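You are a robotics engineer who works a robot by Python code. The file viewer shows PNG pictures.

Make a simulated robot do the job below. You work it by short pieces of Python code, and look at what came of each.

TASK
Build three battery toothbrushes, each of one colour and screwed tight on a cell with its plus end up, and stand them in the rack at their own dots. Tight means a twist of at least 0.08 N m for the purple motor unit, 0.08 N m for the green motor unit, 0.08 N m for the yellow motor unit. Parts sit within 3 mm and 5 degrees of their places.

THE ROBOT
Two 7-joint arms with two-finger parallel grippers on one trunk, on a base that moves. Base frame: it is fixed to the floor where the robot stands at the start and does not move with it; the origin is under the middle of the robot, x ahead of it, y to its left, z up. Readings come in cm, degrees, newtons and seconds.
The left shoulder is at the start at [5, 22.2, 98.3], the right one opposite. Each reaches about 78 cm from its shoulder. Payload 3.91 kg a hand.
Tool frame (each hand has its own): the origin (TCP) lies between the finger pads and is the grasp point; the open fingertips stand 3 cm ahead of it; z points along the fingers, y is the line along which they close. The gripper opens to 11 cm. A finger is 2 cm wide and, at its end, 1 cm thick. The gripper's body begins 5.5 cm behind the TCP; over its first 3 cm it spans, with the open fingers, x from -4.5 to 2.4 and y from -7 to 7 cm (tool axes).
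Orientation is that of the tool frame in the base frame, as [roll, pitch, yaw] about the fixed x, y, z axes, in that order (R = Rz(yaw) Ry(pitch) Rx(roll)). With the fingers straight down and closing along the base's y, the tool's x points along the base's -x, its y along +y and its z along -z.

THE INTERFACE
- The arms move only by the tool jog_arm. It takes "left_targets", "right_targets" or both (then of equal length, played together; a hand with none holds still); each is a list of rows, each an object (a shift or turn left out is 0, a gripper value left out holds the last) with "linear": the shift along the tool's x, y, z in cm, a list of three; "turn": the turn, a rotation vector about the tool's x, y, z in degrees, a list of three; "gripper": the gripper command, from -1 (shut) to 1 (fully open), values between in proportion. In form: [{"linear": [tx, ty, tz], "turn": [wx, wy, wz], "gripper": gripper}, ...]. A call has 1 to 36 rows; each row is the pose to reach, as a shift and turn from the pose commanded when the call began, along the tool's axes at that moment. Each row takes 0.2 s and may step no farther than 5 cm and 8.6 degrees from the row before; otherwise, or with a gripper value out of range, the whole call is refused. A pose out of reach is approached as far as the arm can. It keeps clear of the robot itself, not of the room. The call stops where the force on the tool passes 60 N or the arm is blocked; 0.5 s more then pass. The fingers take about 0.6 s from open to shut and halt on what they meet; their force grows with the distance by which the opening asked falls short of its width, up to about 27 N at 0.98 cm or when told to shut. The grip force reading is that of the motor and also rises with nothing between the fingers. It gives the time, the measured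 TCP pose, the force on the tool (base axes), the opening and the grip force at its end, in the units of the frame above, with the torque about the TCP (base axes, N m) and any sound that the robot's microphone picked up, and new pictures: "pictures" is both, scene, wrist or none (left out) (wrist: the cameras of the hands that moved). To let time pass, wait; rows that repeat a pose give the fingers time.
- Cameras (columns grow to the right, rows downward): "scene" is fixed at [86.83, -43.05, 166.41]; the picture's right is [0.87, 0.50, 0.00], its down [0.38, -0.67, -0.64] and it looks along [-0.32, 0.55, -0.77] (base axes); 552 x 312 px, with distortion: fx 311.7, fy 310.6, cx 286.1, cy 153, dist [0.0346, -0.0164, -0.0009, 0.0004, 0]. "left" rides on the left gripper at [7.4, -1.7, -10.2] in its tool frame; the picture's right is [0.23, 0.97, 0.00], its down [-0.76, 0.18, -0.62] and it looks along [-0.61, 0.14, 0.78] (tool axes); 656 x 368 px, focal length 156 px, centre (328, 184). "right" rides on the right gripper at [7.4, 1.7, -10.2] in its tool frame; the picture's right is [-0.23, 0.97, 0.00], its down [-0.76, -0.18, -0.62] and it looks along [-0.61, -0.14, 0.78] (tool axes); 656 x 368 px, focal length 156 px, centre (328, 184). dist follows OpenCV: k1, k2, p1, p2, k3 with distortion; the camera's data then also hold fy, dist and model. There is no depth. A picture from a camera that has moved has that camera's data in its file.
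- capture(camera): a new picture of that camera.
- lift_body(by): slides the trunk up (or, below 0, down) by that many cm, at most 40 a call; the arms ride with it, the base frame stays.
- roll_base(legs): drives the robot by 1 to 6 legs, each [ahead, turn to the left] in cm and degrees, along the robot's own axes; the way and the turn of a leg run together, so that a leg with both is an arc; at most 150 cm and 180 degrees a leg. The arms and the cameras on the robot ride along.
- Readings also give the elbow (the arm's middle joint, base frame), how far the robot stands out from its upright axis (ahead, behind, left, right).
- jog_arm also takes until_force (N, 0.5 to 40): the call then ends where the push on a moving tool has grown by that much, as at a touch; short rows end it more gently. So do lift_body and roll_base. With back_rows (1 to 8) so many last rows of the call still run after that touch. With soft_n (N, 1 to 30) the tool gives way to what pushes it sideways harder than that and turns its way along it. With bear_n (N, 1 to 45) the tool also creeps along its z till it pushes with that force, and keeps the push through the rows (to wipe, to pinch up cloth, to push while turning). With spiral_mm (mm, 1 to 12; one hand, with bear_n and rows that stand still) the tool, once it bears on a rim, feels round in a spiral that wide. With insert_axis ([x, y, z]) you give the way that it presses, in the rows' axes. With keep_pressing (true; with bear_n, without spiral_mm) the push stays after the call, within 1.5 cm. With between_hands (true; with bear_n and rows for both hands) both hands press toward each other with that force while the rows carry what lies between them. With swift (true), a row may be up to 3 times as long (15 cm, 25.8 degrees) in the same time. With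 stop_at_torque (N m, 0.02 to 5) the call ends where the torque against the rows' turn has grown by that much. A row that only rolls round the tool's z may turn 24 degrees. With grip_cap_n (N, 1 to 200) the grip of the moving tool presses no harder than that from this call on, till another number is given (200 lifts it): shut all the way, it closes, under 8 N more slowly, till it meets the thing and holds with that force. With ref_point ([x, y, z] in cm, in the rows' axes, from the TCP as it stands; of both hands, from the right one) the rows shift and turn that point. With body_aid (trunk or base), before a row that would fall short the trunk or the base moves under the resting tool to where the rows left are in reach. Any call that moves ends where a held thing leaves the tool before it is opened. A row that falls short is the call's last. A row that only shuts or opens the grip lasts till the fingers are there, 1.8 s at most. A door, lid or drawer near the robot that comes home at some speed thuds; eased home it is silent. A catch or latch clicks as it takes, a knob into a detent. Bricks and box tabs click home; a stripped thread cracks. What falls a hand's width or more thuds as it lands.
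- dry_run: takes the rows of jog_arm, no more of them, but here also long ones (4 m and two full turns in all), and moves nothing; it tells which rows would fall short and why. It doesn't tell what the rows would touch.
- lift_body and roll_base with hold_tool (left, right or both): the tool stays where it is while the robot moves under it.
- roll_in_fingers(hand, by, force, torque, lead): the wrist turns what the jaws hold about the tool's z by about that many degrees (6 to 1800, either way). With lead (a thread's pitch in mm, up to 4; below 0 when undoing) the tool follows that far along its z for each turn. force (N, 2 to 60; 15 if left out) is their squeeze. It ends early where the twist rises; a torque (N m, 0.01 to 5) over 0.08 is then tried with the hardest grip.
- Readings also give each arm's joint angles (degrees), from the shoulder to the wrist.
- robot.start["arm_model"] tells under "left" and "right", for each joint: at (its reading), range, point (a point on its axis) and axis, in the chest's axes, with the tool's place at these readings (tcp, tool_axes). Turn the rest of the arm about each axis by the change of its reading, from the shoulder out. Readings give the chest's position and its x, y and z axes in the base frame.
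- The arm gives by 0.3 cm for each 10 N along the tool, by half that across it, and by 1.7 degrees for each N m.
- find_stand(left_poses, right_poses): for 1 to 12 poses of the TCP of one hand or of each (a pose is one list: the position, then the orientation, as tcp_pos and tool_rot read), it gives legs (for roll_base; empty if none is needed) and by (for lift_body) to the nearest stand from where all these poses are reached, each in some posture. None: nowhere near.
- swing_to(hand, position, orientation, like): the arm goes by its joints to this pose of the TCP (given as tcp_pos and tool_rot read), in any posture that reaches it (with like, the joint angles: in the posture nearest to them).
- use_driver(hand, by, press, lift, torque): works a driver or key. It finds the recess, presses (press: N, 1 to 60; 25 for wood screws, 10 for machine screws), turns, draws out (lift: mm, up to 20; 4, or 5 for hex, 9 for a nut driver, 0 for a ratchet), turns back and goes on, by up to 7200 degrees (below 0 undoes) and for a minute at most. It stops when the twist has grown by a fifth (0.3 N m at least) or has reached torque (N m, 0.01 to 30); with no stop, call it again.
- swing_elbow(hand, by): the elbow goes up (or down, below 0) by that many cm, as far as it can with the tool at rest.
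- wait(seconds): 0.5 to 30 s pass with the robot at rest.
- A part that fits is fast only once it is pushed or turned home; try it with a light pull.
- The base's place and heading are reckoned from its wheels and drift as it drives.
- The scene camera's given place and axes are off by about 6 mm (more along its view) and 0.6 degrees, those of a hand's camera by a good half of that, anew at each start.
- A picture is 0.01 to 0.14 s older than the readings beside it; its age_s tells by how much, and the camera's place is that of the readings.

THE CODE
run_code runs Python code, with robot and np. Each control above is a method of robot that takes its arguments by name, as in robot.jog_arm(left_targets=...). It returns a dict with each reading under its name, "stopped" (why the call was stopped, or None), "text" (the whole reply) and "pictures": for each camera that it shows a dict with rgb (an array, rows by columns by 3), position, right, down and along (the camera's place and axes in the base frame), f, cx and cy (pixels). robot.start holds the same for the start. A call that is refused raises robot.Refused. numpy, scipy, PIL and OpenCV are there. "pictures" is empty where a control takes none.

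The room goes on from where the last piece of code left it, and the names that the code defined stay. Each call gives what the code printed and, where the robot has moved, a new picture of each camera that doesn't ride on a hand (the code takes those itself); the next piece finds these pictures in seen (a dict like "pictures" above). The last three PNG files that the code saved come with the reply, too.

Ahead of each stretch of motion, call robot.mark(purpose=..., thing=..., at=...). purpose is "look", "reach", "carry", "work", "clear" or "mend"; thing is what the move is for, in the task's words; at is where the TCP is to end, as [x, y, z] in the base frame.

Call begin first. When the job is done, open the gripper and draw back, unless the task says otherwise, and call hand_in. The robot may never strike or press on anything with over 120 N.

Request:
begin()

```text
The code runs in /workdir/runs/start0.
clock: 0.0
left_tcp_pos: [32.58, 23.86, 114.0]
left_tool_rot: [-179.9, 0.1, -179.9]
left_ft_force: [0.7, 0.1, 0.3]
left_moment: [0.0, 0.01, -0.04]
left_gripper_width: 10.97
left_grip_force: 0.1
left_joint angles: [-10.6, 142.0, 47.9, 89.6, -35.1, 109.3, -142.0]
left_elbow: [10.68, 39.43, 121.72]
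right_tcp_pos: [34.18, 0.16, 119.27]
right_tool_rot: [180.0, 0.0, 179.9]
right_ft_force: [0.2, -0.7, -0.5]
right_moment: [0.02, -0.02, -0.02]
right_gripper_width: 11.01
right_grip_force: 0.2
right_joint angles: [152.3, 0.3, -107.7, 52.8, -29.4, 115.2, -123.4]
right_elbow: [19.27, -20.47, 124.49]
trunk travel left (down, up): [-22.5, 25.7]
robot x, y, heading: [-0.27, 0.05, 0.1]
stands out: [38.9, 29.3, 46.9, 29.3]
chest position: [0.02, 0.08, 98.34]
chest axes: [[1.0, 0.0, 0.0], [0.0, 1.0, 0.0], [0.0, 0.0, 1.0]]
at 0 s; pictures: scene
```

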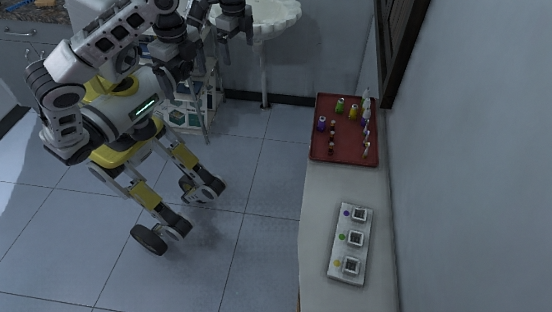

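```python
from PIL import Image
import cv2, json
print(robot.start.keys())
for k,v in robot.start.items():
    if k not in('pictures','text'): print(k, v)
P={}
for c in ['scene','left','right']:
    r=robot.capture(camera=c)
    p=r['pictures'][c]; P[c]=p
    print(c,{k:v for k,v in p.items() if k!='rgb'})
im=Image.fromarray(P['scene']['rgb']).crop((280,70,420,300)).resize((140*6,230*6),Image.BICUBIC); im.save('s.png')
Image.fromarray(P['left']['rgb']).resize((1312,736),Image.BICUBIC).save('l.png')
Image.fromarray(P['right']['rgb']).resize((1312,736),Image.BICUBIC).save('r.png')
```

```text
dict_keys(['stopped', 'text', 'clock', 'left_tcp_pos', 'left_tool_rot', 'left_ft_force', 'left_moment', 'left_gripper_width', 'left_grip_force', 'left_joint angles', 'left_elbow', 'right_tcp_pos', 'right_tool_rot', 'right_ft_force', 'right_moment', 'right_gripper_width', 'right_grip_force', 'right_joint angles', 'right_elbow', 'trunk travel left (down, up)', 'robot x, y, heading', 'stands out', 'chest position', 'chest axes', 'pictures', 'arm_model'])
stopped None
clock 0.0
left_tcp_pos [32.58, 23.86, 114.0]
left_tool_rot [-179.9, 0.1, -179.9]
left_ft_force [0.7, 0.1, 0.3]
left_moment [0.0, 0.01, -0.04]
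left_gripper_width 10.97
left_grip_force 0.1
left_joint angles [-10.6, 142.0, 47.9, 89.6, -35.1, 109.3, -142.0]
left_elbow [10.68, 39.43, 121.72]
right_tcp_pos [34.18, 0.16, 119.27]
right_tool_rot [180.0, 0.0, 179.9]
right_ft_force [0.2, -0.7, -0.5]
right_moment [0.02, -0.02, -0.02]
right_gripper_width 11.01
right_grip_force 0.2
right_joint angles [152.3, 0.3, -107.7, 52.8, -29.4, 115.2, -123.4]
right_elbow [19.27, -20.47, 124.49]
trunk travel left (down, up) [-22.5, 25.7]
robot x, y, heading [-0.27, 0.05, 0.1]
stands out [38.9, 29.3, 46.9, 29.3]
chest position [0.02, 0.08, 98.34]
chest axes [[1.0, 0.0, 0.0], [0.0, 1.0, 0.0], [0.0, 0.0, 1.0]]
arm_model {'left': {'at': [-10.63, 142.02, 47.91, 89.61, -35.11, 109.26, -141.98], 'range': [[-66.0, 170.0], [-23.0, 147.0], [-147.0, 147.0], [2.0, 144.0], [-164.0, 164.0], [-115.0, 115.0], [-172.0, 172.0]], 'point': [[5.0, 15.78, 0.0], [5.0, 22.22, 0.0], [6.3, 27.72, 6.92], [10.81, 39.37, 23.7], [17.95, 35.26, 28.3], [32.52, 23.89, 34.77], [32.53, 23.89, 29.27]], 'axis': [[0.0, -1.0, 0.0], [0.9828, 0.0, -0.1844], [-0.1454, -0.6154, -0.7747], [0.6533, 0.5283, -0.5423], [-0.744, 0.5807, -0.3305], [0.6151, 0.7885, 0.0006], [-0.001, 0.0, 1.0]], 'slides': [False, False, False, False, False, False, False], 'tcp': [32.54, 23.88, 15.77], 'tool_axes': [[-1.0, -0.0011, -0.001], [-0.0011, 1.0, 0.0], [0.001, 0.0, -1.0]]}, 'right': {'at': [152.27, 0.29, -107.74, 52.78, -29.41, 115.16, -123.36], 'range': [[-66.0, 170.0], [-23.0, 147.0], [-147.0, 147.0], [2.0, 144.0], [-164.0, 164.0], [-115.0, 115.0], [-172.0, 172.0]], 'point': [[5.0, -15.78, 0.0], [5.0, -22.22, 0.0], [9.15, -22.27, 7.9], [19.39, -20.47, 26.07], [24.39, -14.67, 31.57], [34.15, 0.13, 39.91], [34.15, 0.13, 34.41]], 'axis': [[0.0, -1.0, 0.0], [0.8852, 0.0, -0.4653], [0.4653, -0.005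, 0.8851], [-0.8423, 0.3047, 0.4445], [0.498, 0.7554, 0.4259], [-0.8349, 0.5504, 0.0002], [0.0003, 0.0008, -1.0]], 'slides': [False, False, False, False, False, False, False], 'tcp': [34.15, 0.14, 20.91], 'tool_axes': [[-1.0, 0.0005, -0.0003], [0.0005, 1.0, 0.0008], [0.0003, 0.0008, -1.0]]}}
scene {'position': array([ 86.83, -43.05, 166.41]), 'right': array([0.868 , 0.4966, 0.    ]), 'down': array([ 0.3824, -0.6684, -0.638 ]), 'along': array([-0.3168,  0.5537, -0.7701]), 'f': 311.7, 'cx': 286.1, 'cy': 153.0, 'fy': 310.6, 'dist': array([ 0.0346, -0.0164, -0.0009,  0.0004,  0.    ]), 'model': 'radial', 'age_s': 0.117}
left {'position': array([ 25.17,  22.31, 124.26]), 'right': array([-0.2277,  0.9737, -0.001 ]), 'down': array([0.7606, 0.1785, 0.6241]), 'along': array([ 0.6079,  0.1414, -0.7813]), 'f': 156.3, 'cx': 328.0, 'cy': 184.0, 'age_s': 0.108}
right {'position': array([ 26.68,   1.79, 129.62]), 'right': array([0.2291, 0.9734, 0.0013]), 'down': array([ 0.7604, -0.1799,  0.6242]), 'along': array([ 0.6077, -0.142 , -0.7813]), 'f': 156.3, 'cx': 328.0, 'cy': 184.0, 'age_s': 0.127}
at 0 s; pictures: s.png, l.png, r.png
```

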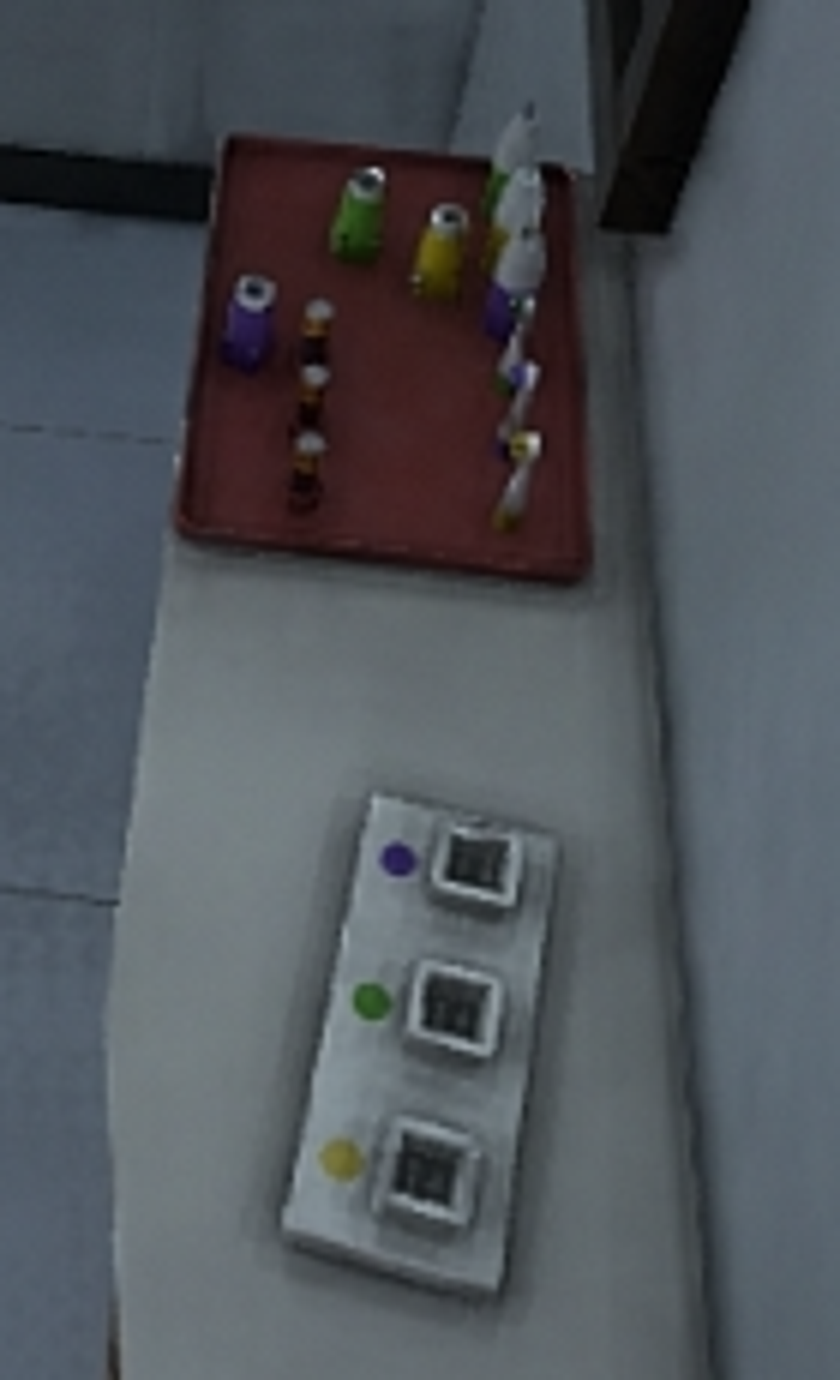

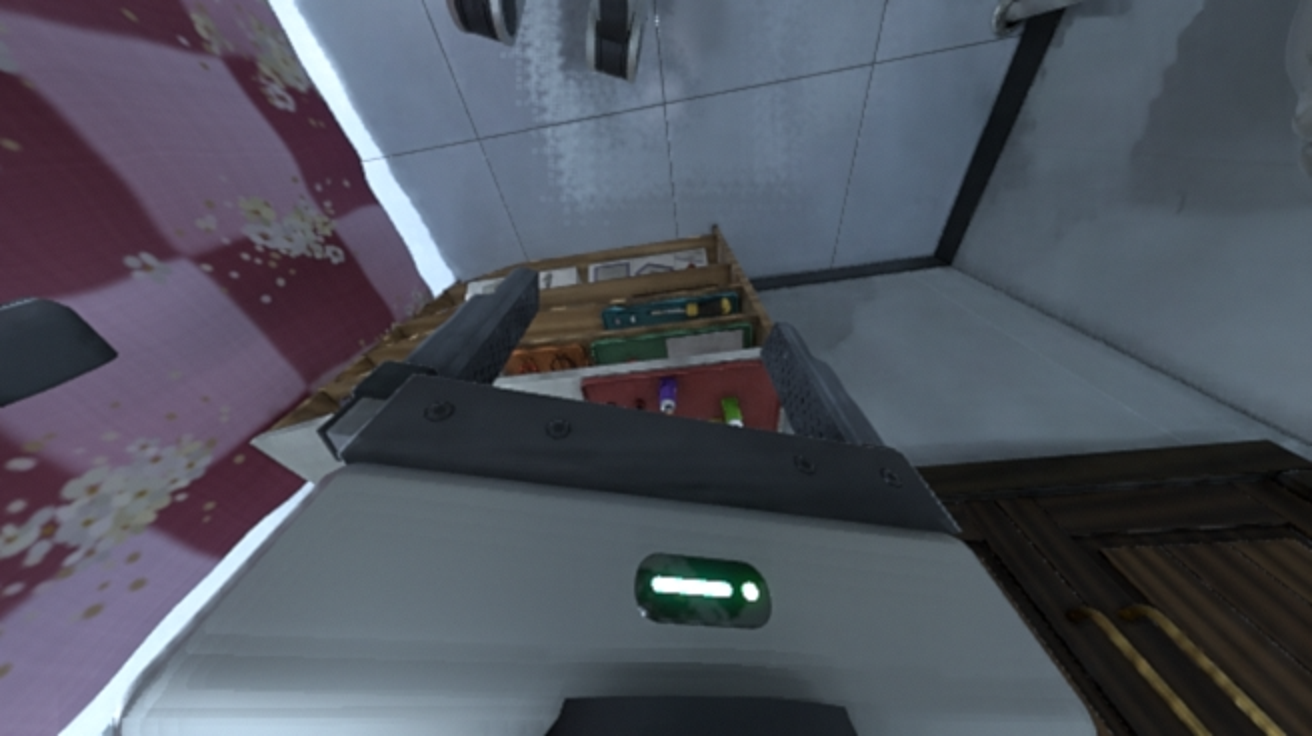

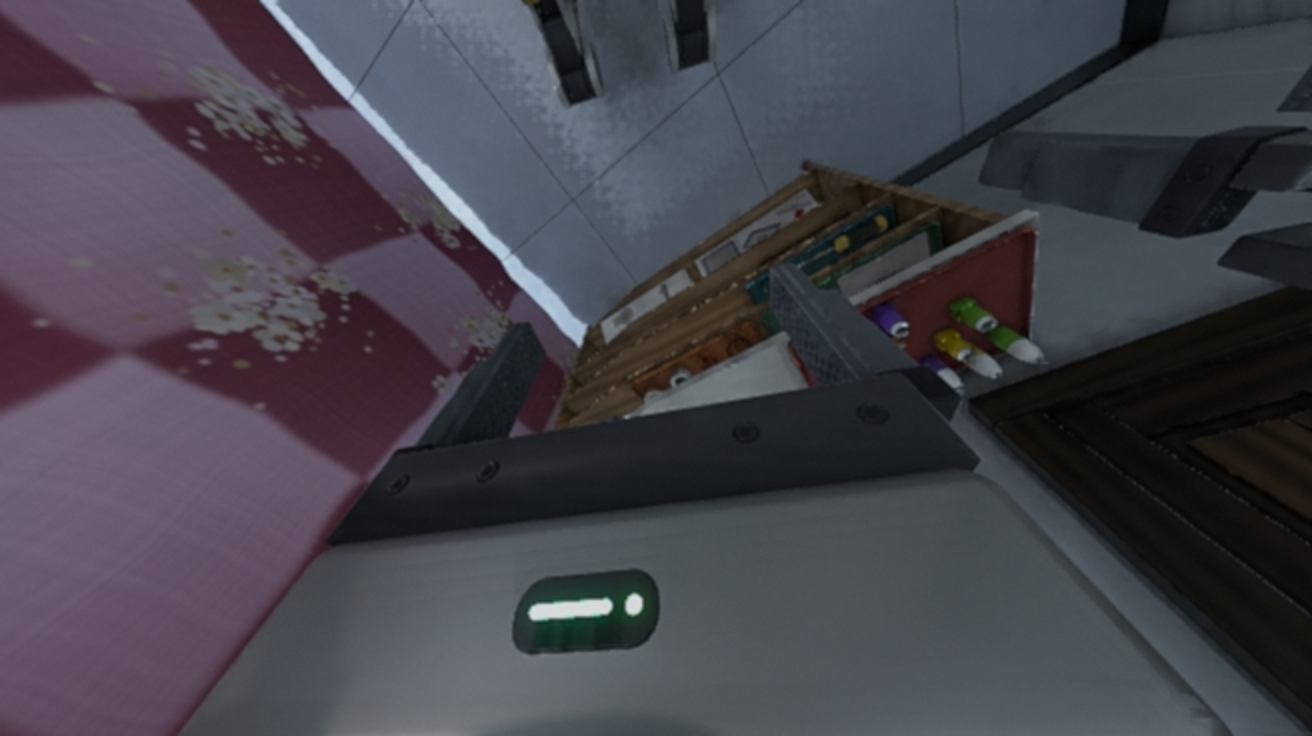

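```python
from scipy.spatial.transform import Rotation as Rot
from scipy.optimize import least_squares
from PIL import ImageDraw
np.set_printoptions(precision=2,suppress=True,linewidth=160)
def ray(p,u,v):
    if 'dist' in p:
        K=np.array([[p['f'],0,p['cx']],[0,p['fy'],p['cy']],[0,0,1]])
        x,y=cv2.undistortPoints(np.array([[[u,v]]],float),K,np.array(p['dist'])).ravel()
    else:
        x,y=(u-p['cx'])/p['f'],(v-p['cy'])/p['f']
    d=p['right']*x+p['down']*y+p['along']
    return p['position'],d/np.linalg.norm(d)
def proj(p,X):
    X=np.atleast_2d(np.array(X,float))-p['position']
    c=np.stack([X@p['right'],X@p['down'],X@p['along']],1)
    x,y=c[:,0]/c[:,2],c[:,1]/c[:,2]
    if 'dist' in p:
        k1,k2,p1,p2,k3=p['dist']; r2=x*x+y*y; s=1+k1*r2+k2*r2*r2+k3*r2**3
        x,y=x*s+2*p1*x*y+p2*(r2+2*x*x), y*s+p1*(r2+2*y*y)+2*p2*x*y
        return np.stack([p['f']*x+p['cx'],p['fy']*y+p['cy']],1)
    return np.stack([p['f']*x+p['cx'],p['f']*y+p['cy']],1)
def onz(p,u,v,z):
    o,d=ray(p,u,v); return o+d*(z-o[2])/d[2]
def tri(obs):
    A=np.zeros((3,3));b=np.zeros(3)
    for p,u,v in obs:
        o,d=ray(p,u,v);M=np.eye(3)-np.outer(d,d);A+=M;b+=M@o
    X=np.linalg.solve(A,b)
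    return X,[np.round(proj(p,X)[0]-[u,v],1) for p,u,v in obs]
def crop(p,box,s,name,gain=1.0,gamma=1.0,pts=None,grid=10,interp=Image.BICUBIC):
    a=p['rgb'] if isinstance(p,dict) else p
    a=(np.clip((a/255.*gain),0,1)**gamma*255).astype(np.uint8)
    x0,y0,x1,y1=box
    im=Image.fromarray(a).crop(box).resize(((x1-x0)*s,(y1-y0)*s),interp)
    d=ImageDraw.Draw(im)
    if grid:
        for x in range(-(-x0//grid)*grid,x1,grid):
            X=(x-x0+.5)*s; d.line([X,0,X,6],fill=(255,255,0)); d.text((X+2,6),str(x),fill=(255,255,0))
        for y in range(-(-y0//grid)*grid,y1,grid):
            Y=(y-y0+.5)*s; d.line([0,Y,6,Y],fill=(255,255,0)); d.text((8,Y-4),str(y),fill=(255,255,0))
    if pts is not None:
        for u,v in pts:
            X,Y=(u-x0+.5)*s,(v-y0+.5)*s; d.ellipse([X-1.5,Y-1.5,X+1.5,Y+1.5],fill=(0,255,255))
    if name: im.save(name)
    return im
r2=robot.capture(camera='scene')['pictures']['scene']
print(np.abs(r2['rgb'].astype(int)-P['scene']['rgb']).mean())
crop(P['scene'],(300,80,390,175),12,'s.png',gain=1.5,gamma=0.8)
crop(P['right'],(390,95,530,215),9,'r.png',gain=1.5,gamma=0.8)
crop(P['left'],(270,165,400,225),9,'l.png',gain=1.3,gamma=0.8)
```

```text
0.8224928000743218
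at 0 s; pictures: s.png, r.png, l.png
```

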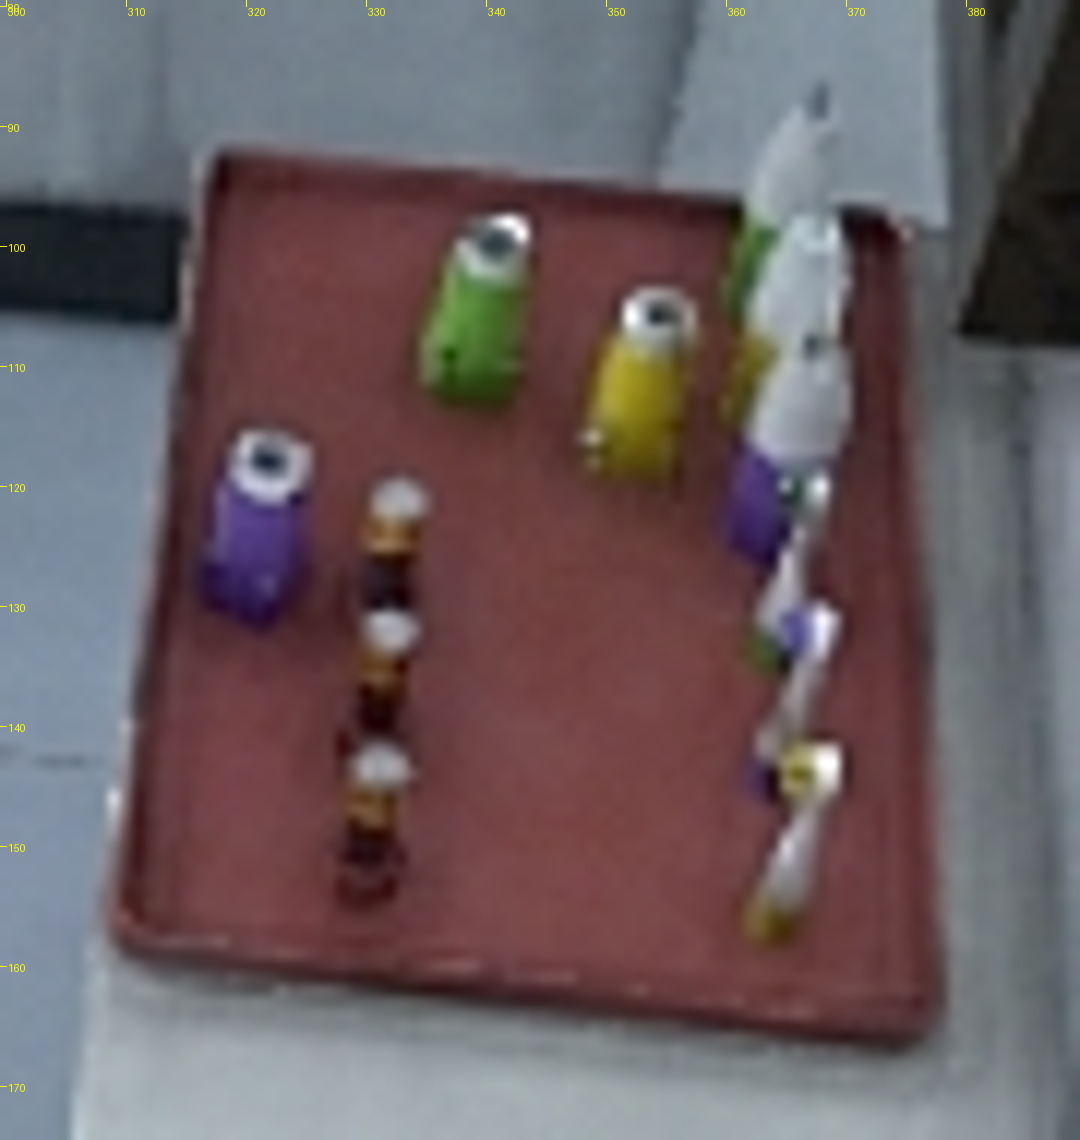

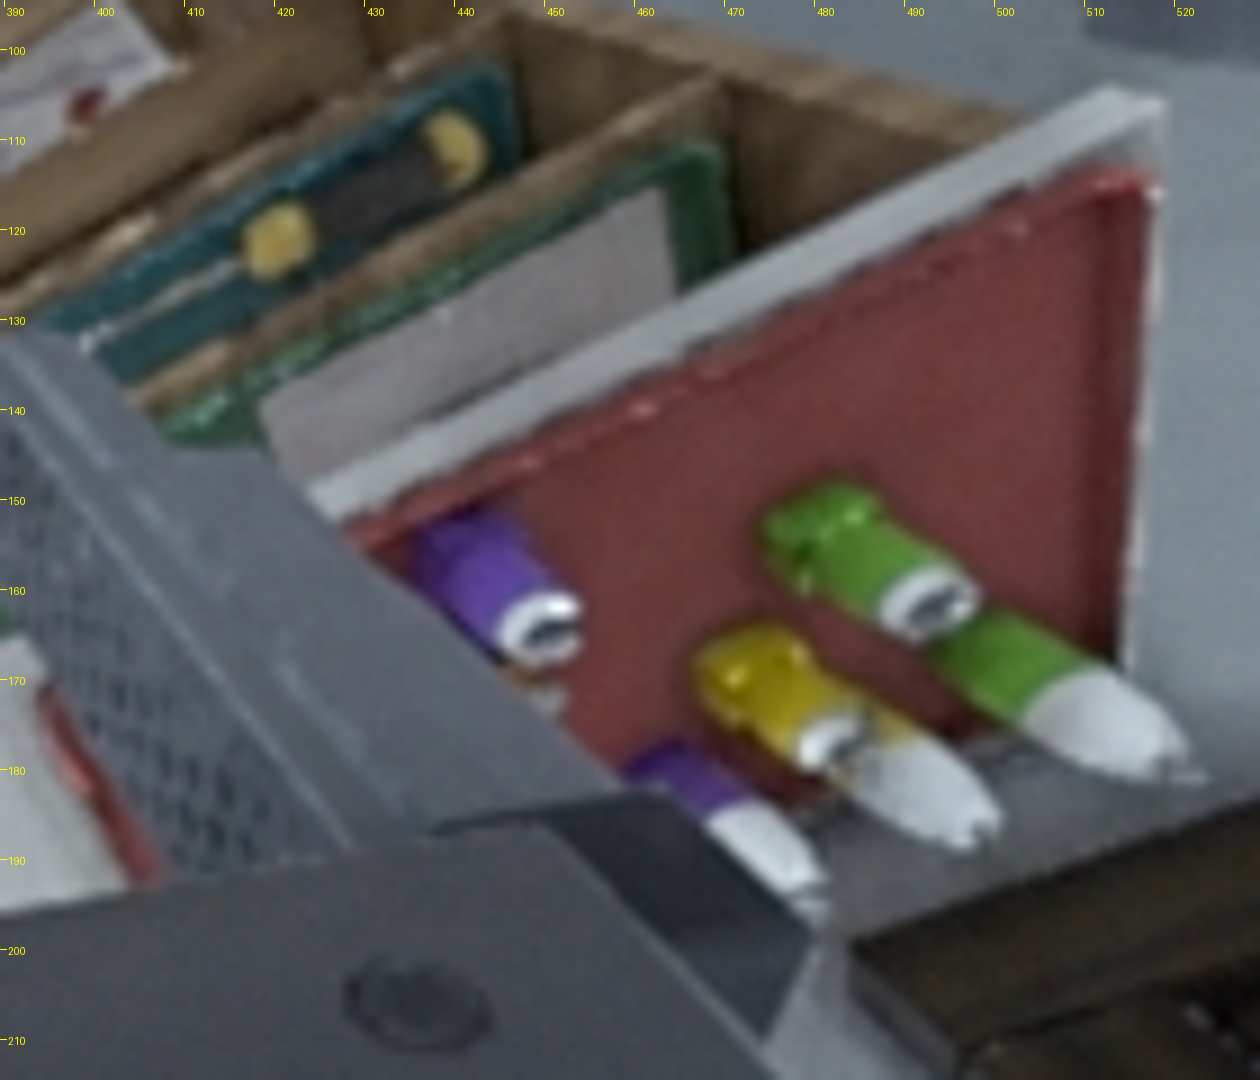

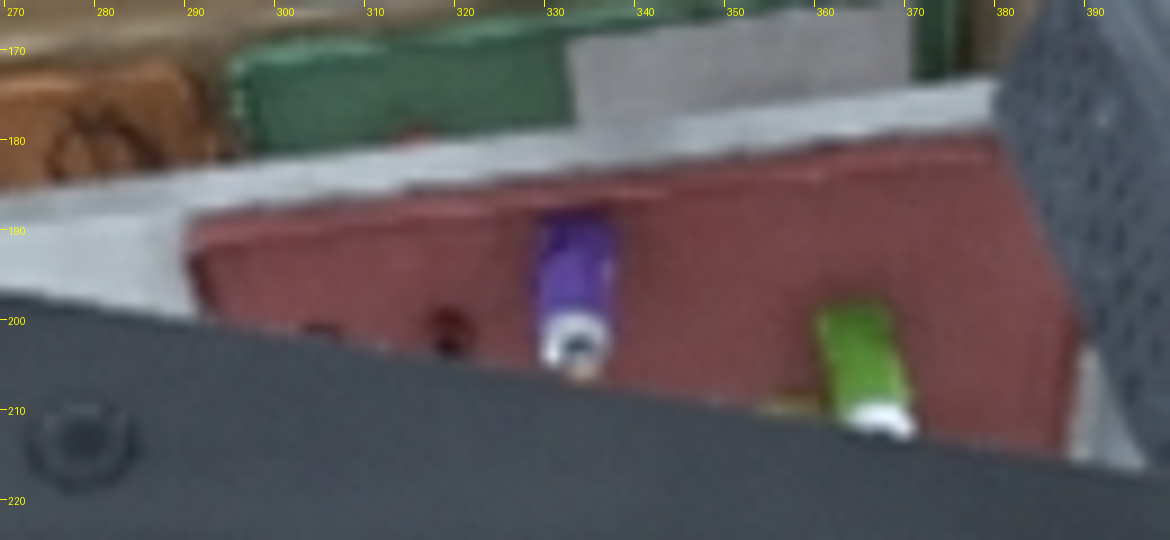

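```python
S,L,R=P['scene'],P['left'],P['right']
def avgcap(c,n=8):
    ps=[robot.capture(camera=c)['pictures'][c] for i in range(n)]
    p=dict(ps[-1]); p['rgb']=np.mean([q['rgb'] for q in ps],0).round().astype(np.uint8); return p
print('purple top',tri([(S,322,117.8),(R,450,164.3),(L,333.6,203.2)]))
print('green top',tri([(S,340.8,99.7),(R,493.2,161.7)]))
print('yellow top',tri([(S,354.5,105.6),(R,483,176.8)]))
print('green motor tip',tri([(S,368,86.8),(R,523,180.8)]))
print('tray corner far-left',tri([(S,317,92),(R,518,114.5)]))
print('tray corner near-left',tri([(S,308.8,157),(L,290.5,190.5)]))
crop(S,(320,195,385,295),12,'s.png',gain=1.5,gamma=0.9)
crop(S,(0,0,552,312),2,'l.png',gain=1.3,gamma=0.8,grid=50)
```

```text
purple top (array([58.52, 31.65, 90.22]), [array([-0. ,  0.5]), array([1.7, 0.1]), array([-0.6, -0.4])])
green top (array([60.38, 43.43, 90.34]), [array([-0.3,  0.7]), array([1.3, 0.2])])
yellow top (array([65.94, 42.84, 90.23]), [array([-0.5,  1. ]), array([1.6, 0.4])])
green motor tip (array([67.2 , 51.63, 93.25]), [array([-0.3,  0.7]), array([1.4, 0.3])])
tray corner far-left (array([49.02, 47.56, 86.61]), [array([-0.1,  0.3]), array([ 0.6, -0. ])])
tray corner near-left (array([60.94, 17.8 , 85.18]), [array([ 0.4, -0.3]), array([-0.3, -0.4])])
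at 0 s; pictures: s.png, l.png
```

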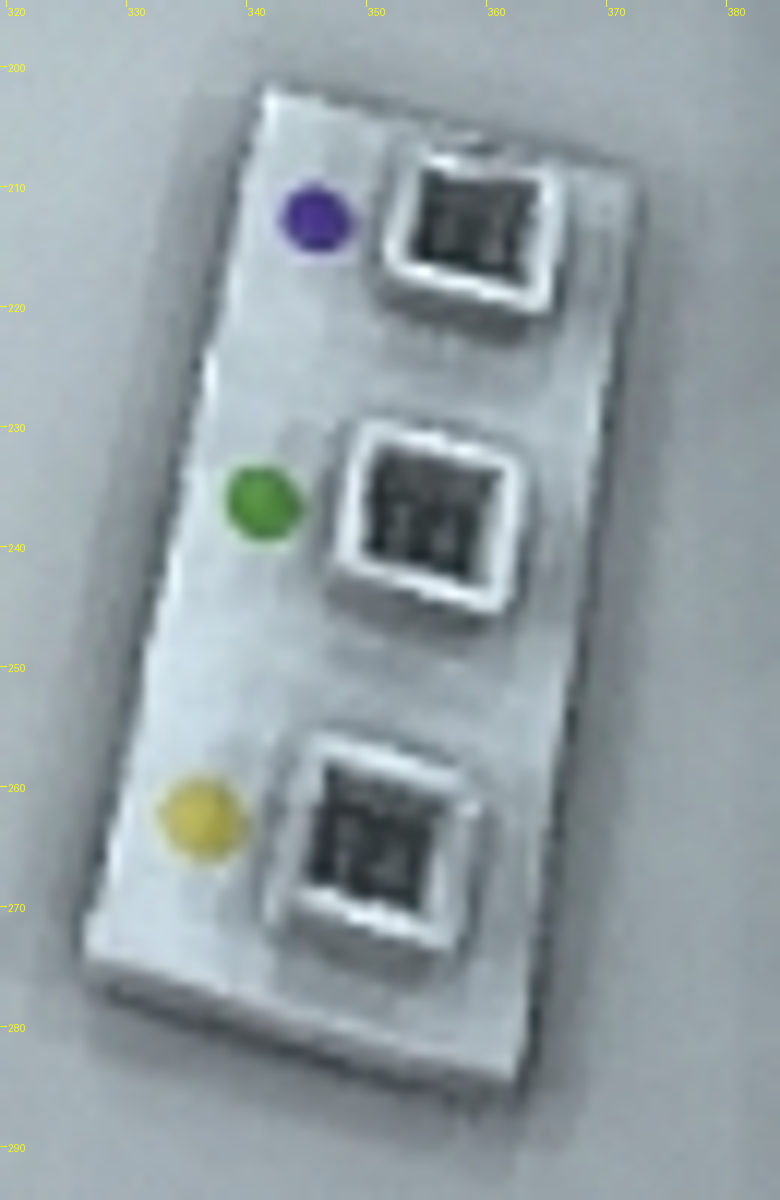

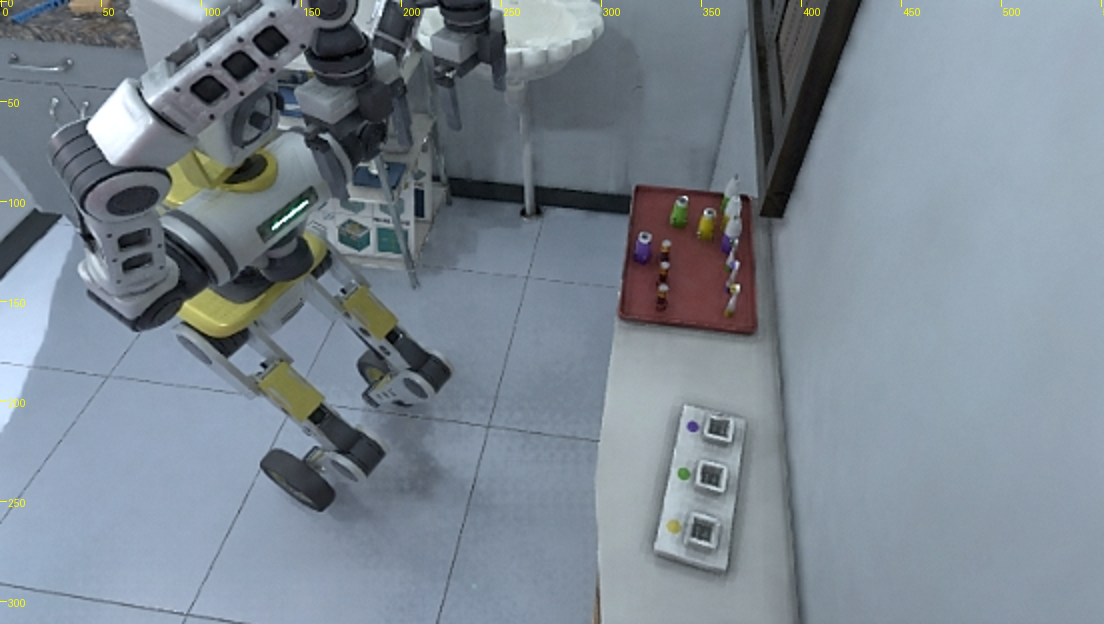

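```python
z0=84.5
for n,(u,v,z) in dict(
 sockP=(358.7,213.6,z0+3),sockG=(355.2,237.6,z0+3),sockY=(350.4,264.4,z0+3),
 dotP=(345.8,212.7,z0+1.2),dotG=(341.4,236.3,z0+1.2),dotY=(336.3,262.6,z0+1.2),
 r1=(341.7,201.8,z0+1.2),r2=(372.5,209.3,z0+1.2),r3=(362.5,284,z0+1.2),r4=(326.3,273.5,z0+1.2),
 t1=(317,92,z0+1.5),t2=(375,98,z0+1.5),t3=(377.5,165.5,z0+1.5),t4=(308.8,157,z0+1.5),
 c1=(332.7,121,z0+5.2),c2=(332,132,z0+5.2),c3=(331.2,143.2,z0+5.2),
 mG=(368,86.8,93.3),mY=(368,97,93.3),mP=(367.3,107.5,93.3),
 hG=(363.7,133.7,z0+.5),hP=(363.7,144.7,z0+.5),hY=(363.7,156.3,z0+.5),
 e1=(305,175,z0),e2=(298.5,240,z0),e3=(300,310,z0),w1=(387,175,z0),w2=(398,300,z0),cab=(380,108,z0+20),).items():
    print(n,onz(S,u,v,z))
# rectified top view
xs=np.arange(30,120,0.1);ys=np.arange(70,-50,-0.1)
def ortho(p,xs,ys,z):
    X,Y=np.meshgrid(xs,ys);Q=np.stack([X.ravel(),Y.ravel(),np.full(X.size,z)],1)
    uv=proj(p,Q).reshape(X.shape+(2,)).astype(np.float32)
    return cv2.remap(p['rgb'],uv[...,0],uv[...,1],cv2.INTER_CUBIC)
a=ortho(S,xs,ys,z0); im=Image.fromarray(np.clip(a*1.4,0,255).astype(np.uint8));d=ImageDraw.Draw(im)
for x in range(30,120,10): d.line([(x-30)*10,0,(x-30)*10,1200],fill=(255,255,0));d.text(((x-30)*10+2,2),str(x))
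for y in range(-50,70,10): d.line([0,(70-y)*10,900,(70-y)*10],fill=(255,255,0));d.text((2,(70-y)*10+2),str(y))
im.save('s.png')
```

```text
sockP [83.23  4.5  87.5 ]
sockG [85.05 -2.74 87.5 ]
sockY [ 86.66 -10.08  87.5 ]
dotP [79.81  4.01 85.7 ]
dotG [81.59 -3.35 85.7 ]
dotY [ 83.32 -10.71  85.7 ]
r1 [77.34  6.78 85.7 ]
r2 [86.1   8.91 85.7 ]
r3 [ 91.09 -12.37  85.7 ]
r4 [ 82.25 -14.53  85.7 ]
t1 [48.7  48.42 86.  ]
t2 [69.99 56.29 86.  ]
t3 [82.01 24.85 86.  ]
t4 [61.14 17.   86.  ]
c1 [62.16 32.8  89.7 ]
c2 [64.15 27.84 89.7 ]
c3 [66.03 23.08 89.7 ]
mG [67.15 52.01 93.3 ]
mY [69.18 46.57 93.3 ]
mP [70.93 41.2  93.3 ]
hG [72.91 37.   85.  ]
hP [74.79 32.06 85.  ]
hY [76.65 27.15 85.  ]
e1 [63.01 10.85 84.5 ]
e2 [71.68 -9.67 84.5 ]
e3 [ 80.34 -25.03  84.5 ]
w1 [85.84 23.93 84.5 ]
w2 [ 99.94 -11.14  84.5 ]
cab [ 76.64  29.9  104.5 ]
at 0 s; pictures: s.png
```

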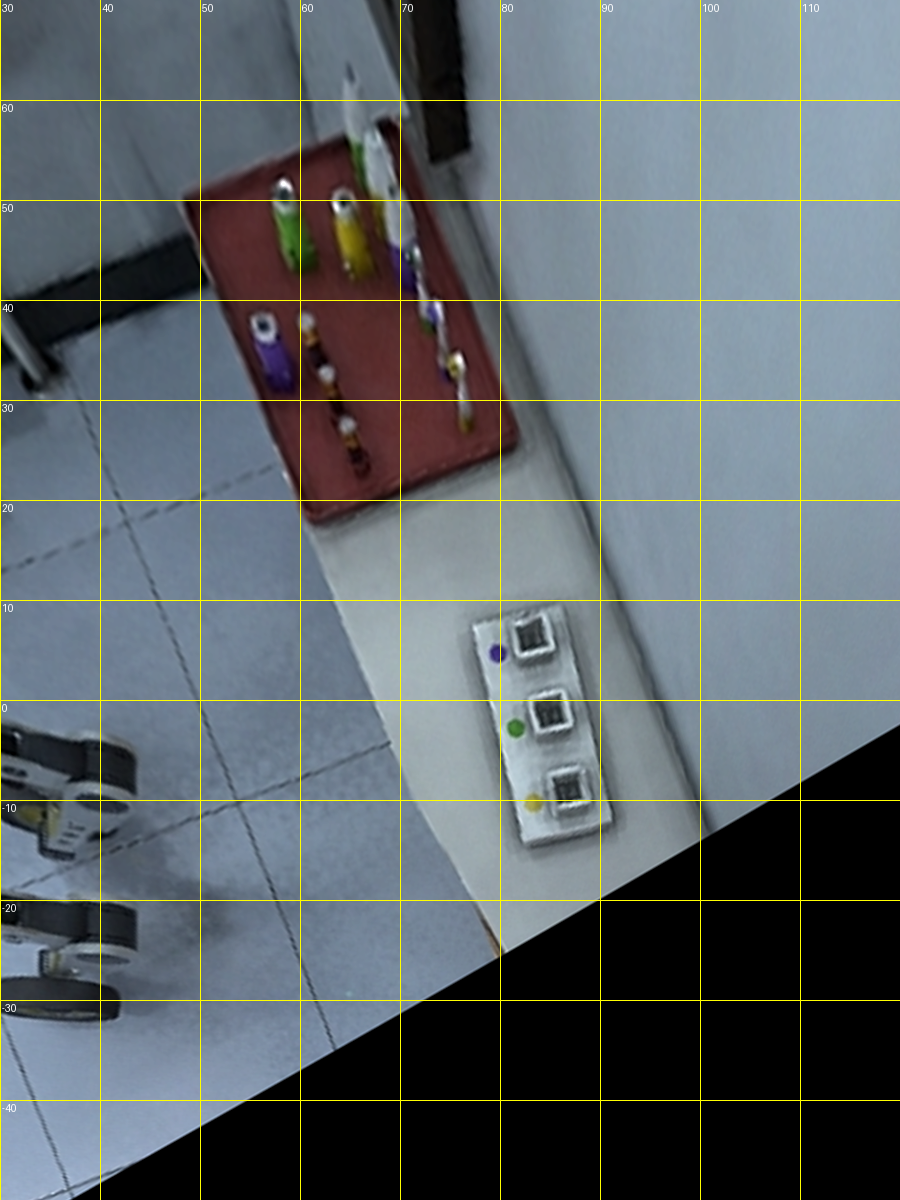

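```python
crop(S,(340,0,460,130),8,'s.png',gain=2.0,gamma=0.7)
crop(R,(440,100,656,368),4,'r.png',gain=2.0,gamma=0.7,grid=20)
crop(L,(420,180,656,368),4,'l.png',gain=2.0,gamma=0.7,grid=20)
th=np.radians(21); U=np.array([np.cos(th),np.sin(th),0]);V=np.array([-np.sin(th),np.cos(th),0])
def uv(X): return np.array([X@U,X@V,X[2]])
for n,(u,v,z) in dict(wheelR=(148,238,10),wheelRfront=(165,247,10),footR=(190,229,15),footL=(224,187,15)).items(): print(n,onz(S,u,v,z))
print('shelf foot',uv(onz(L,358,114,0)),uv(onz(R,403,81,0)))
X,e=tri([(S,379.5,107),(R,484,200)]);print(X,uv(X),e)
```

```text
wheelR [-11.75 -17.61  10.  ]
wheelRfront [ -0.45 -16.9   10.  ]
footR [ 6.66 -4.08 15.  ]
footL [ 6.12 25.78 15.  ]
shelf foot [66.36 29.58  0.  ] [64.82 28.71  0.  ]
[74.36 44.22 92.43] [85.27 14.63 92.43] [array([-0.2,  0.6]), array([0.8, 0.3])]
at 0 s; pictures: s.png, r.png, l.png
```

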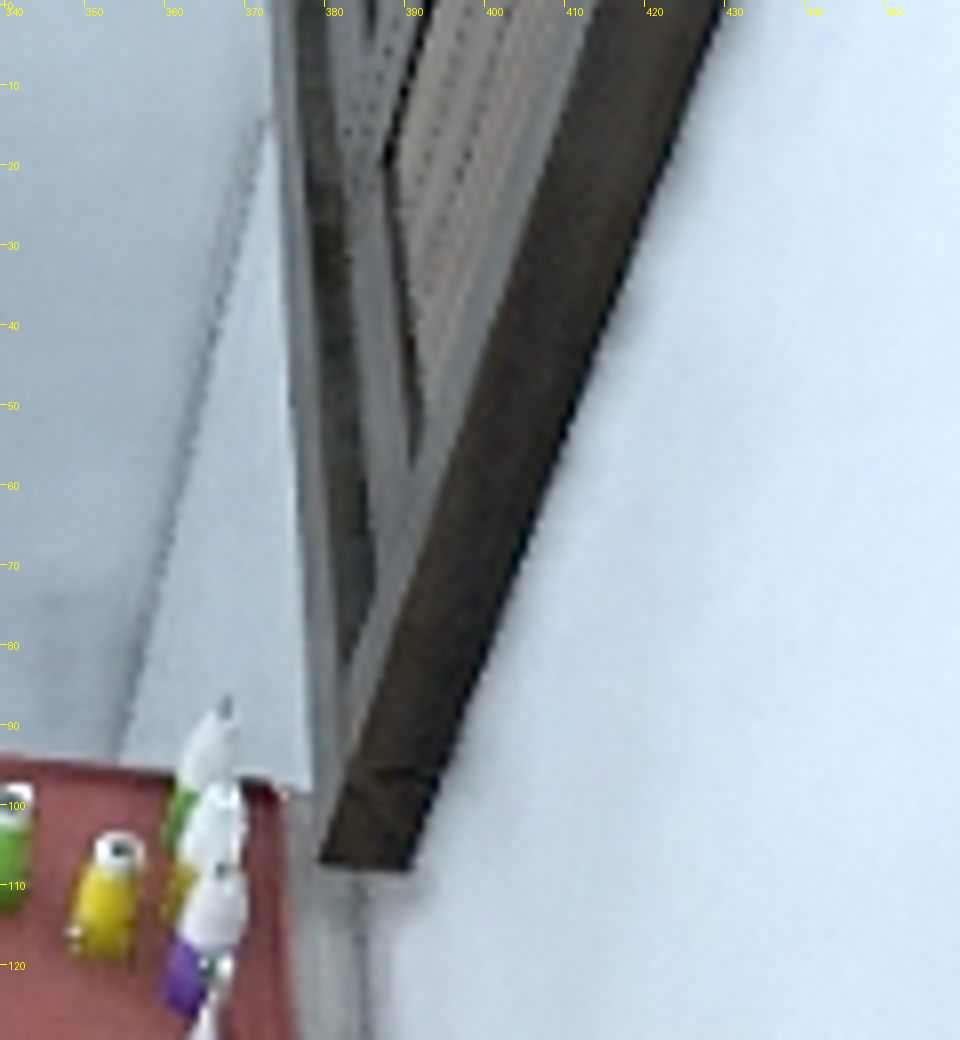

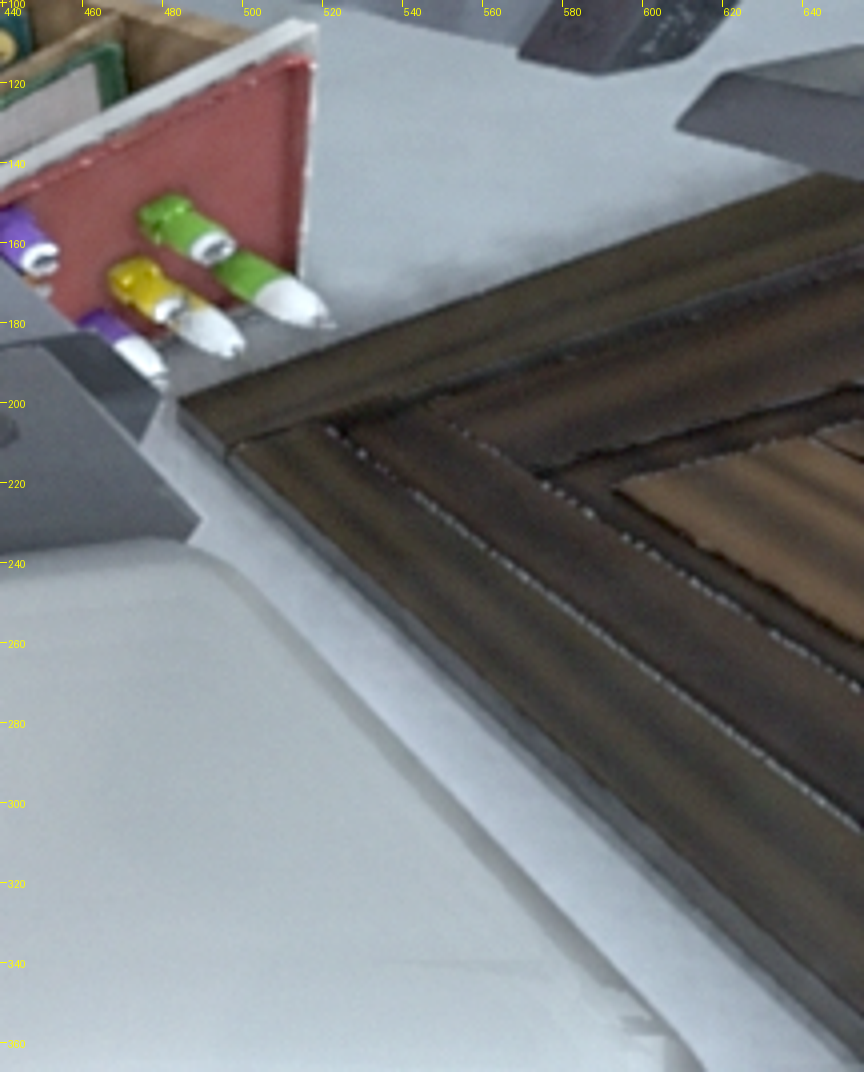

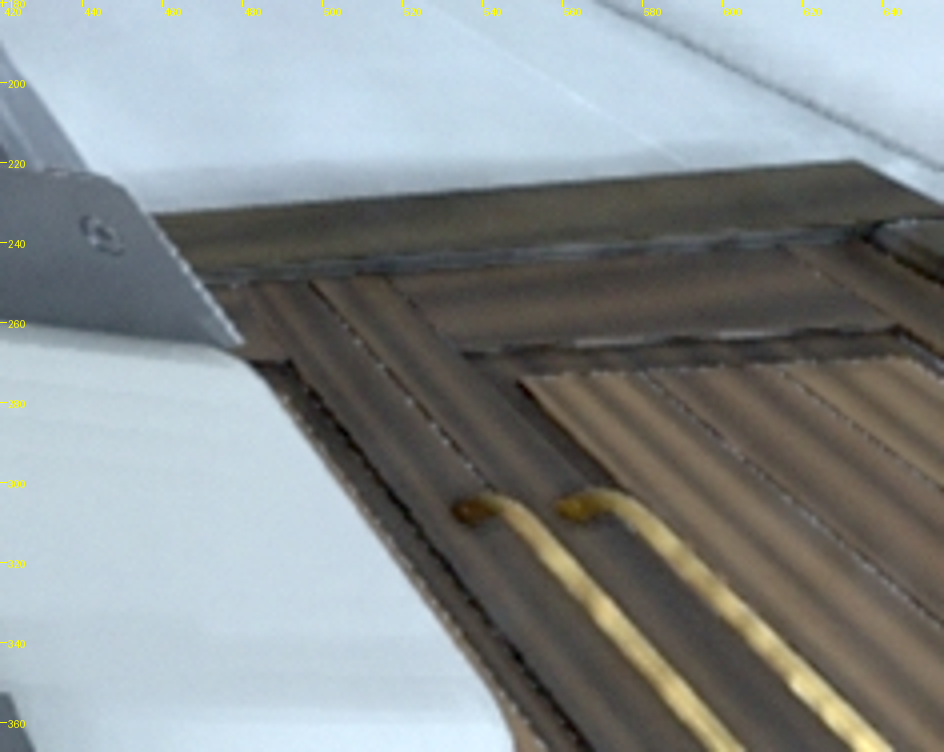

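```python
AM=robot.start['arm_model']
def fk(h,q):
    m=AM[h];Rm=np.eye(3);t=np.zeros(3);pts=[]
    for i in range(7):
        a=np.array(m['axis'][i]);a=a/np.linalg.norm(a);p=np.array(m['point'][i])
        pts.append(Rm@p+t)
        Ri=Rot.from_rotvec(a*np.radians(q[i]-m['at'][i])).as_matrix()
        t=t+Rm@(p-Ri@p);Rm=Rm@Ri
    return Rm@np.array(m['tcp'])+t, Rm@np.array(m['tool_axes']).T, pts
def ik(h,pos,Rt,q0,w=0.002):
    rg=np.array(AM[h]['range']);mid=rg.mean(1);hw=(rg[:,1]-rg[:,0])/2
    def f(q):
        p,Rm,_=fk(h,q)
        return np.r_[p-pos,Rot.from_matrix(Rm@Rt.T).as_rotvec()*30,0.1*((q-mid)/hw)**3,w*(q-q0)]
    s=least_squares(f,np.clip(q0,rg[:,0]+1,rg[:,1]-1),bounds=(rg[:,0],rg[:,1]))
    return s.x,np.linalg.norm(s.fun[:6])
def Rdown(yaw,tilt=0):
    # yaw: direction (deg) that tool -x points to; tilt>0 leans the hand back toward the robot
    return Rot.from_euler('z',yaw,degrees=True).as_matrix()@Rot.from_euler('y',-tilt,degrees=True).as_matrix()@np.diag([-1.,1,-1])
def XYZ(u,v,z): return U*u+V*v+np.array([0,0,z])
for pt in [(200,80),(290,168),(135,0)]: print('curtain',uv(onz(R,*pt,0)))
poses={'mG':(81.3,24.5,92,21),'mGup':(81.3,24.5,103,21),'hP':(66,8.6,88,21),'hY':(77,16.4,88,21),'sY':(77.3,-40.4,89,13),'sYup':(77.3,-40.4,112,13),'sYm':(77.3,-40.4,97,13+40),'sYm2':(77.3,-40.4,97,13-40),'sP':(79.3,-25.6,110,13)}
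for bu,bv,hd,cz in [(36,-30,21,118),(36,-30,21,124),(38,-30,21,122),(33,-30,10,122)]:
    print(bu,bv,hd,cz)
    B=XYZ(bu,bv,cz);Rb=Rot.from_euler('z',hd,degrees=True).as_matrix()
    for n,(u,v,z,yaw) in poses.items():
        q,e=ik('left',Rb.T@(XYZ(u,v,z)-B),Rb.T@Rdown(yaw),np.array(AM['left']['at']))
        print('  ',n,q.round(0),round(e,2),uv(Rb@fk('left',q)[2][3]+B).round(0))
```

```text
curtain [-14.91 -87.35   0.  ]
curtain [ 73.62 -85.5    0.  ]
curtain [-54.58 -80.7    0.  ]
36 -30 21 118
   mG [ -66.  111.   42.   77.  -80.   66. -172.] 4.34 [ 52.  20. 122.]
   mGup [ -66.  107.   65.   77.  -86.   89. -172.] 4.39 [ 51.  20. 122.]
   hP [ -25.  103.   -6.  122.  -97.   57. -143.] 0.0 [ 46.  21. 123.]
   hY [ -57.  117.   21.   89.  -71.   52. -170.] 0.0 [ 54.  18. 124.]
   sY [ -66.  147.   57.  121.  -83.   47. -107.] 21.05 [ 65.   7. 128.]
   sYup [ -66.  147.   86.  112.  -69.   74. -109.] 16.91 [ 65.   7. 128.]
   sYm [-66. 147.  67. 119. -78.  56. -68.] 18.51 [ 65.   7. 128.]
   sYm2 [ -66.  147.   67.  119.  -78.   56. -148.] 18.52 [ 65.   7. 128.]
   sP [ -66.  147.   81.  104.  -70.   84. -118.] 5.54 [ 65.   7. 128.]
36 -30 21 124
   mG [ -66.  117.   27.   77.  -74.   51. -172.] 4.99 [ 55.  18. 128.]
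   mGup [ -66.  108.   54.   78.  -84.   77. -172.] 4.25 [ 51.  20. 127.]
   hP [ -55.  108.   10.  116. -103.   45. -138.] 0.0 [ 50.  20. 128.]
   hY [ -66.  125.   14.   85.  -63.   38. -172.] 0.76 [ 58.  16. 129.]
   sY [ -66.  147.   51.  122.  -87.   41. -106.] 23.65 [ 65.   7. 133.]
   sYup [ -66.  147.   78.  115.  -72.   67. -109.] 17.04 [ 65.   7. 134.]
   sYm [-66. 147.  60. 120. -82.  49. -67.] 20.31 [ 65.   7. 134.]
   sYm2 [ -66.  147.   60.  120.  -82.   49. -147.] 20.32 [ 65.   7. 134.]
   sP [ -66.  147.   72.  108.  -72.   74. -118.] 5.88 [ 65.   7. 134.]
38 -30 21 122
   mG [ -66.  111.   35.   79.  -79.   59. -172.] 4.02 [ 54.  20. 125.]
   mGup [ -66.  104.   60.   81.  -87.   83. -172.] 3.82 [ 51.  21. 125.]
   hP [ -34.   97.   -4.  122. -106.   55. -141.] 0.0 [ 47.  22. 124.]
   hY [ -62.  116.   19.   90.  -73.   45. -169.] 0.0 [ 56.  19. 127.]
   sY [ -66.  147.   53.  123.  -87.   43. -104.] 22.35 [ 67.   7. 131.]
   sYup [ -66.  147.   82.  117.  -71.   70. -106.] 16.52 [ 67.   7. 132.]
   sYm [-66. 147.  63. 122. -81.  52. -65.] 19.26 [ 67.   7. 132.]
   sYm2 [ -66.  147.   63.  122.  -81.   52. -145.] 19.27 [ 67.   7. 132.]
   sP [ -66.  147.   76.  110.  -72.   78. -115.] 5.03 [ 67.   7. 132.]
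33 -30 10 122
   mG [  84.   84. -106.   75.  -90.   68. -172.] 4.71 [ 53.  19. 121.]
   mGup [ -38.   94.   34.   79.  -90.   85. -172.] 4.81 [ 51.  19. 124.]
   hP [ -53.   68.   32.  119. -113.   77. -153.] 0.0 [ 40.  20. 114.]
   hY [  -2.   77.  -12.   85. -102.   75. -171.] 0.0 [ 49.  19. 115.]
   sY [ -66.  147.   48.  115.  -83.   44. -104.] 17.31 [ 69.   1. 131.]
   sYup [ -66.  147.   78.  106.  -71.   75. -106.] 11.08 [ 68.   1. 132.]
   sYm [-66. 147.  58. 113. -78.  54. -65.] 13.96 [ 69.   1. 132.]
   sYm2 [ -66.  147.   58.  113.  -78.   54. -145.] 13.97 [ 69.   1. 132.]
   sP [ -64.  147.   68.   99.  -69.   81. -117.] 0.0 [ 68.   1. 133.]
at 0 s; pictures: none, as the robot has not moved
```

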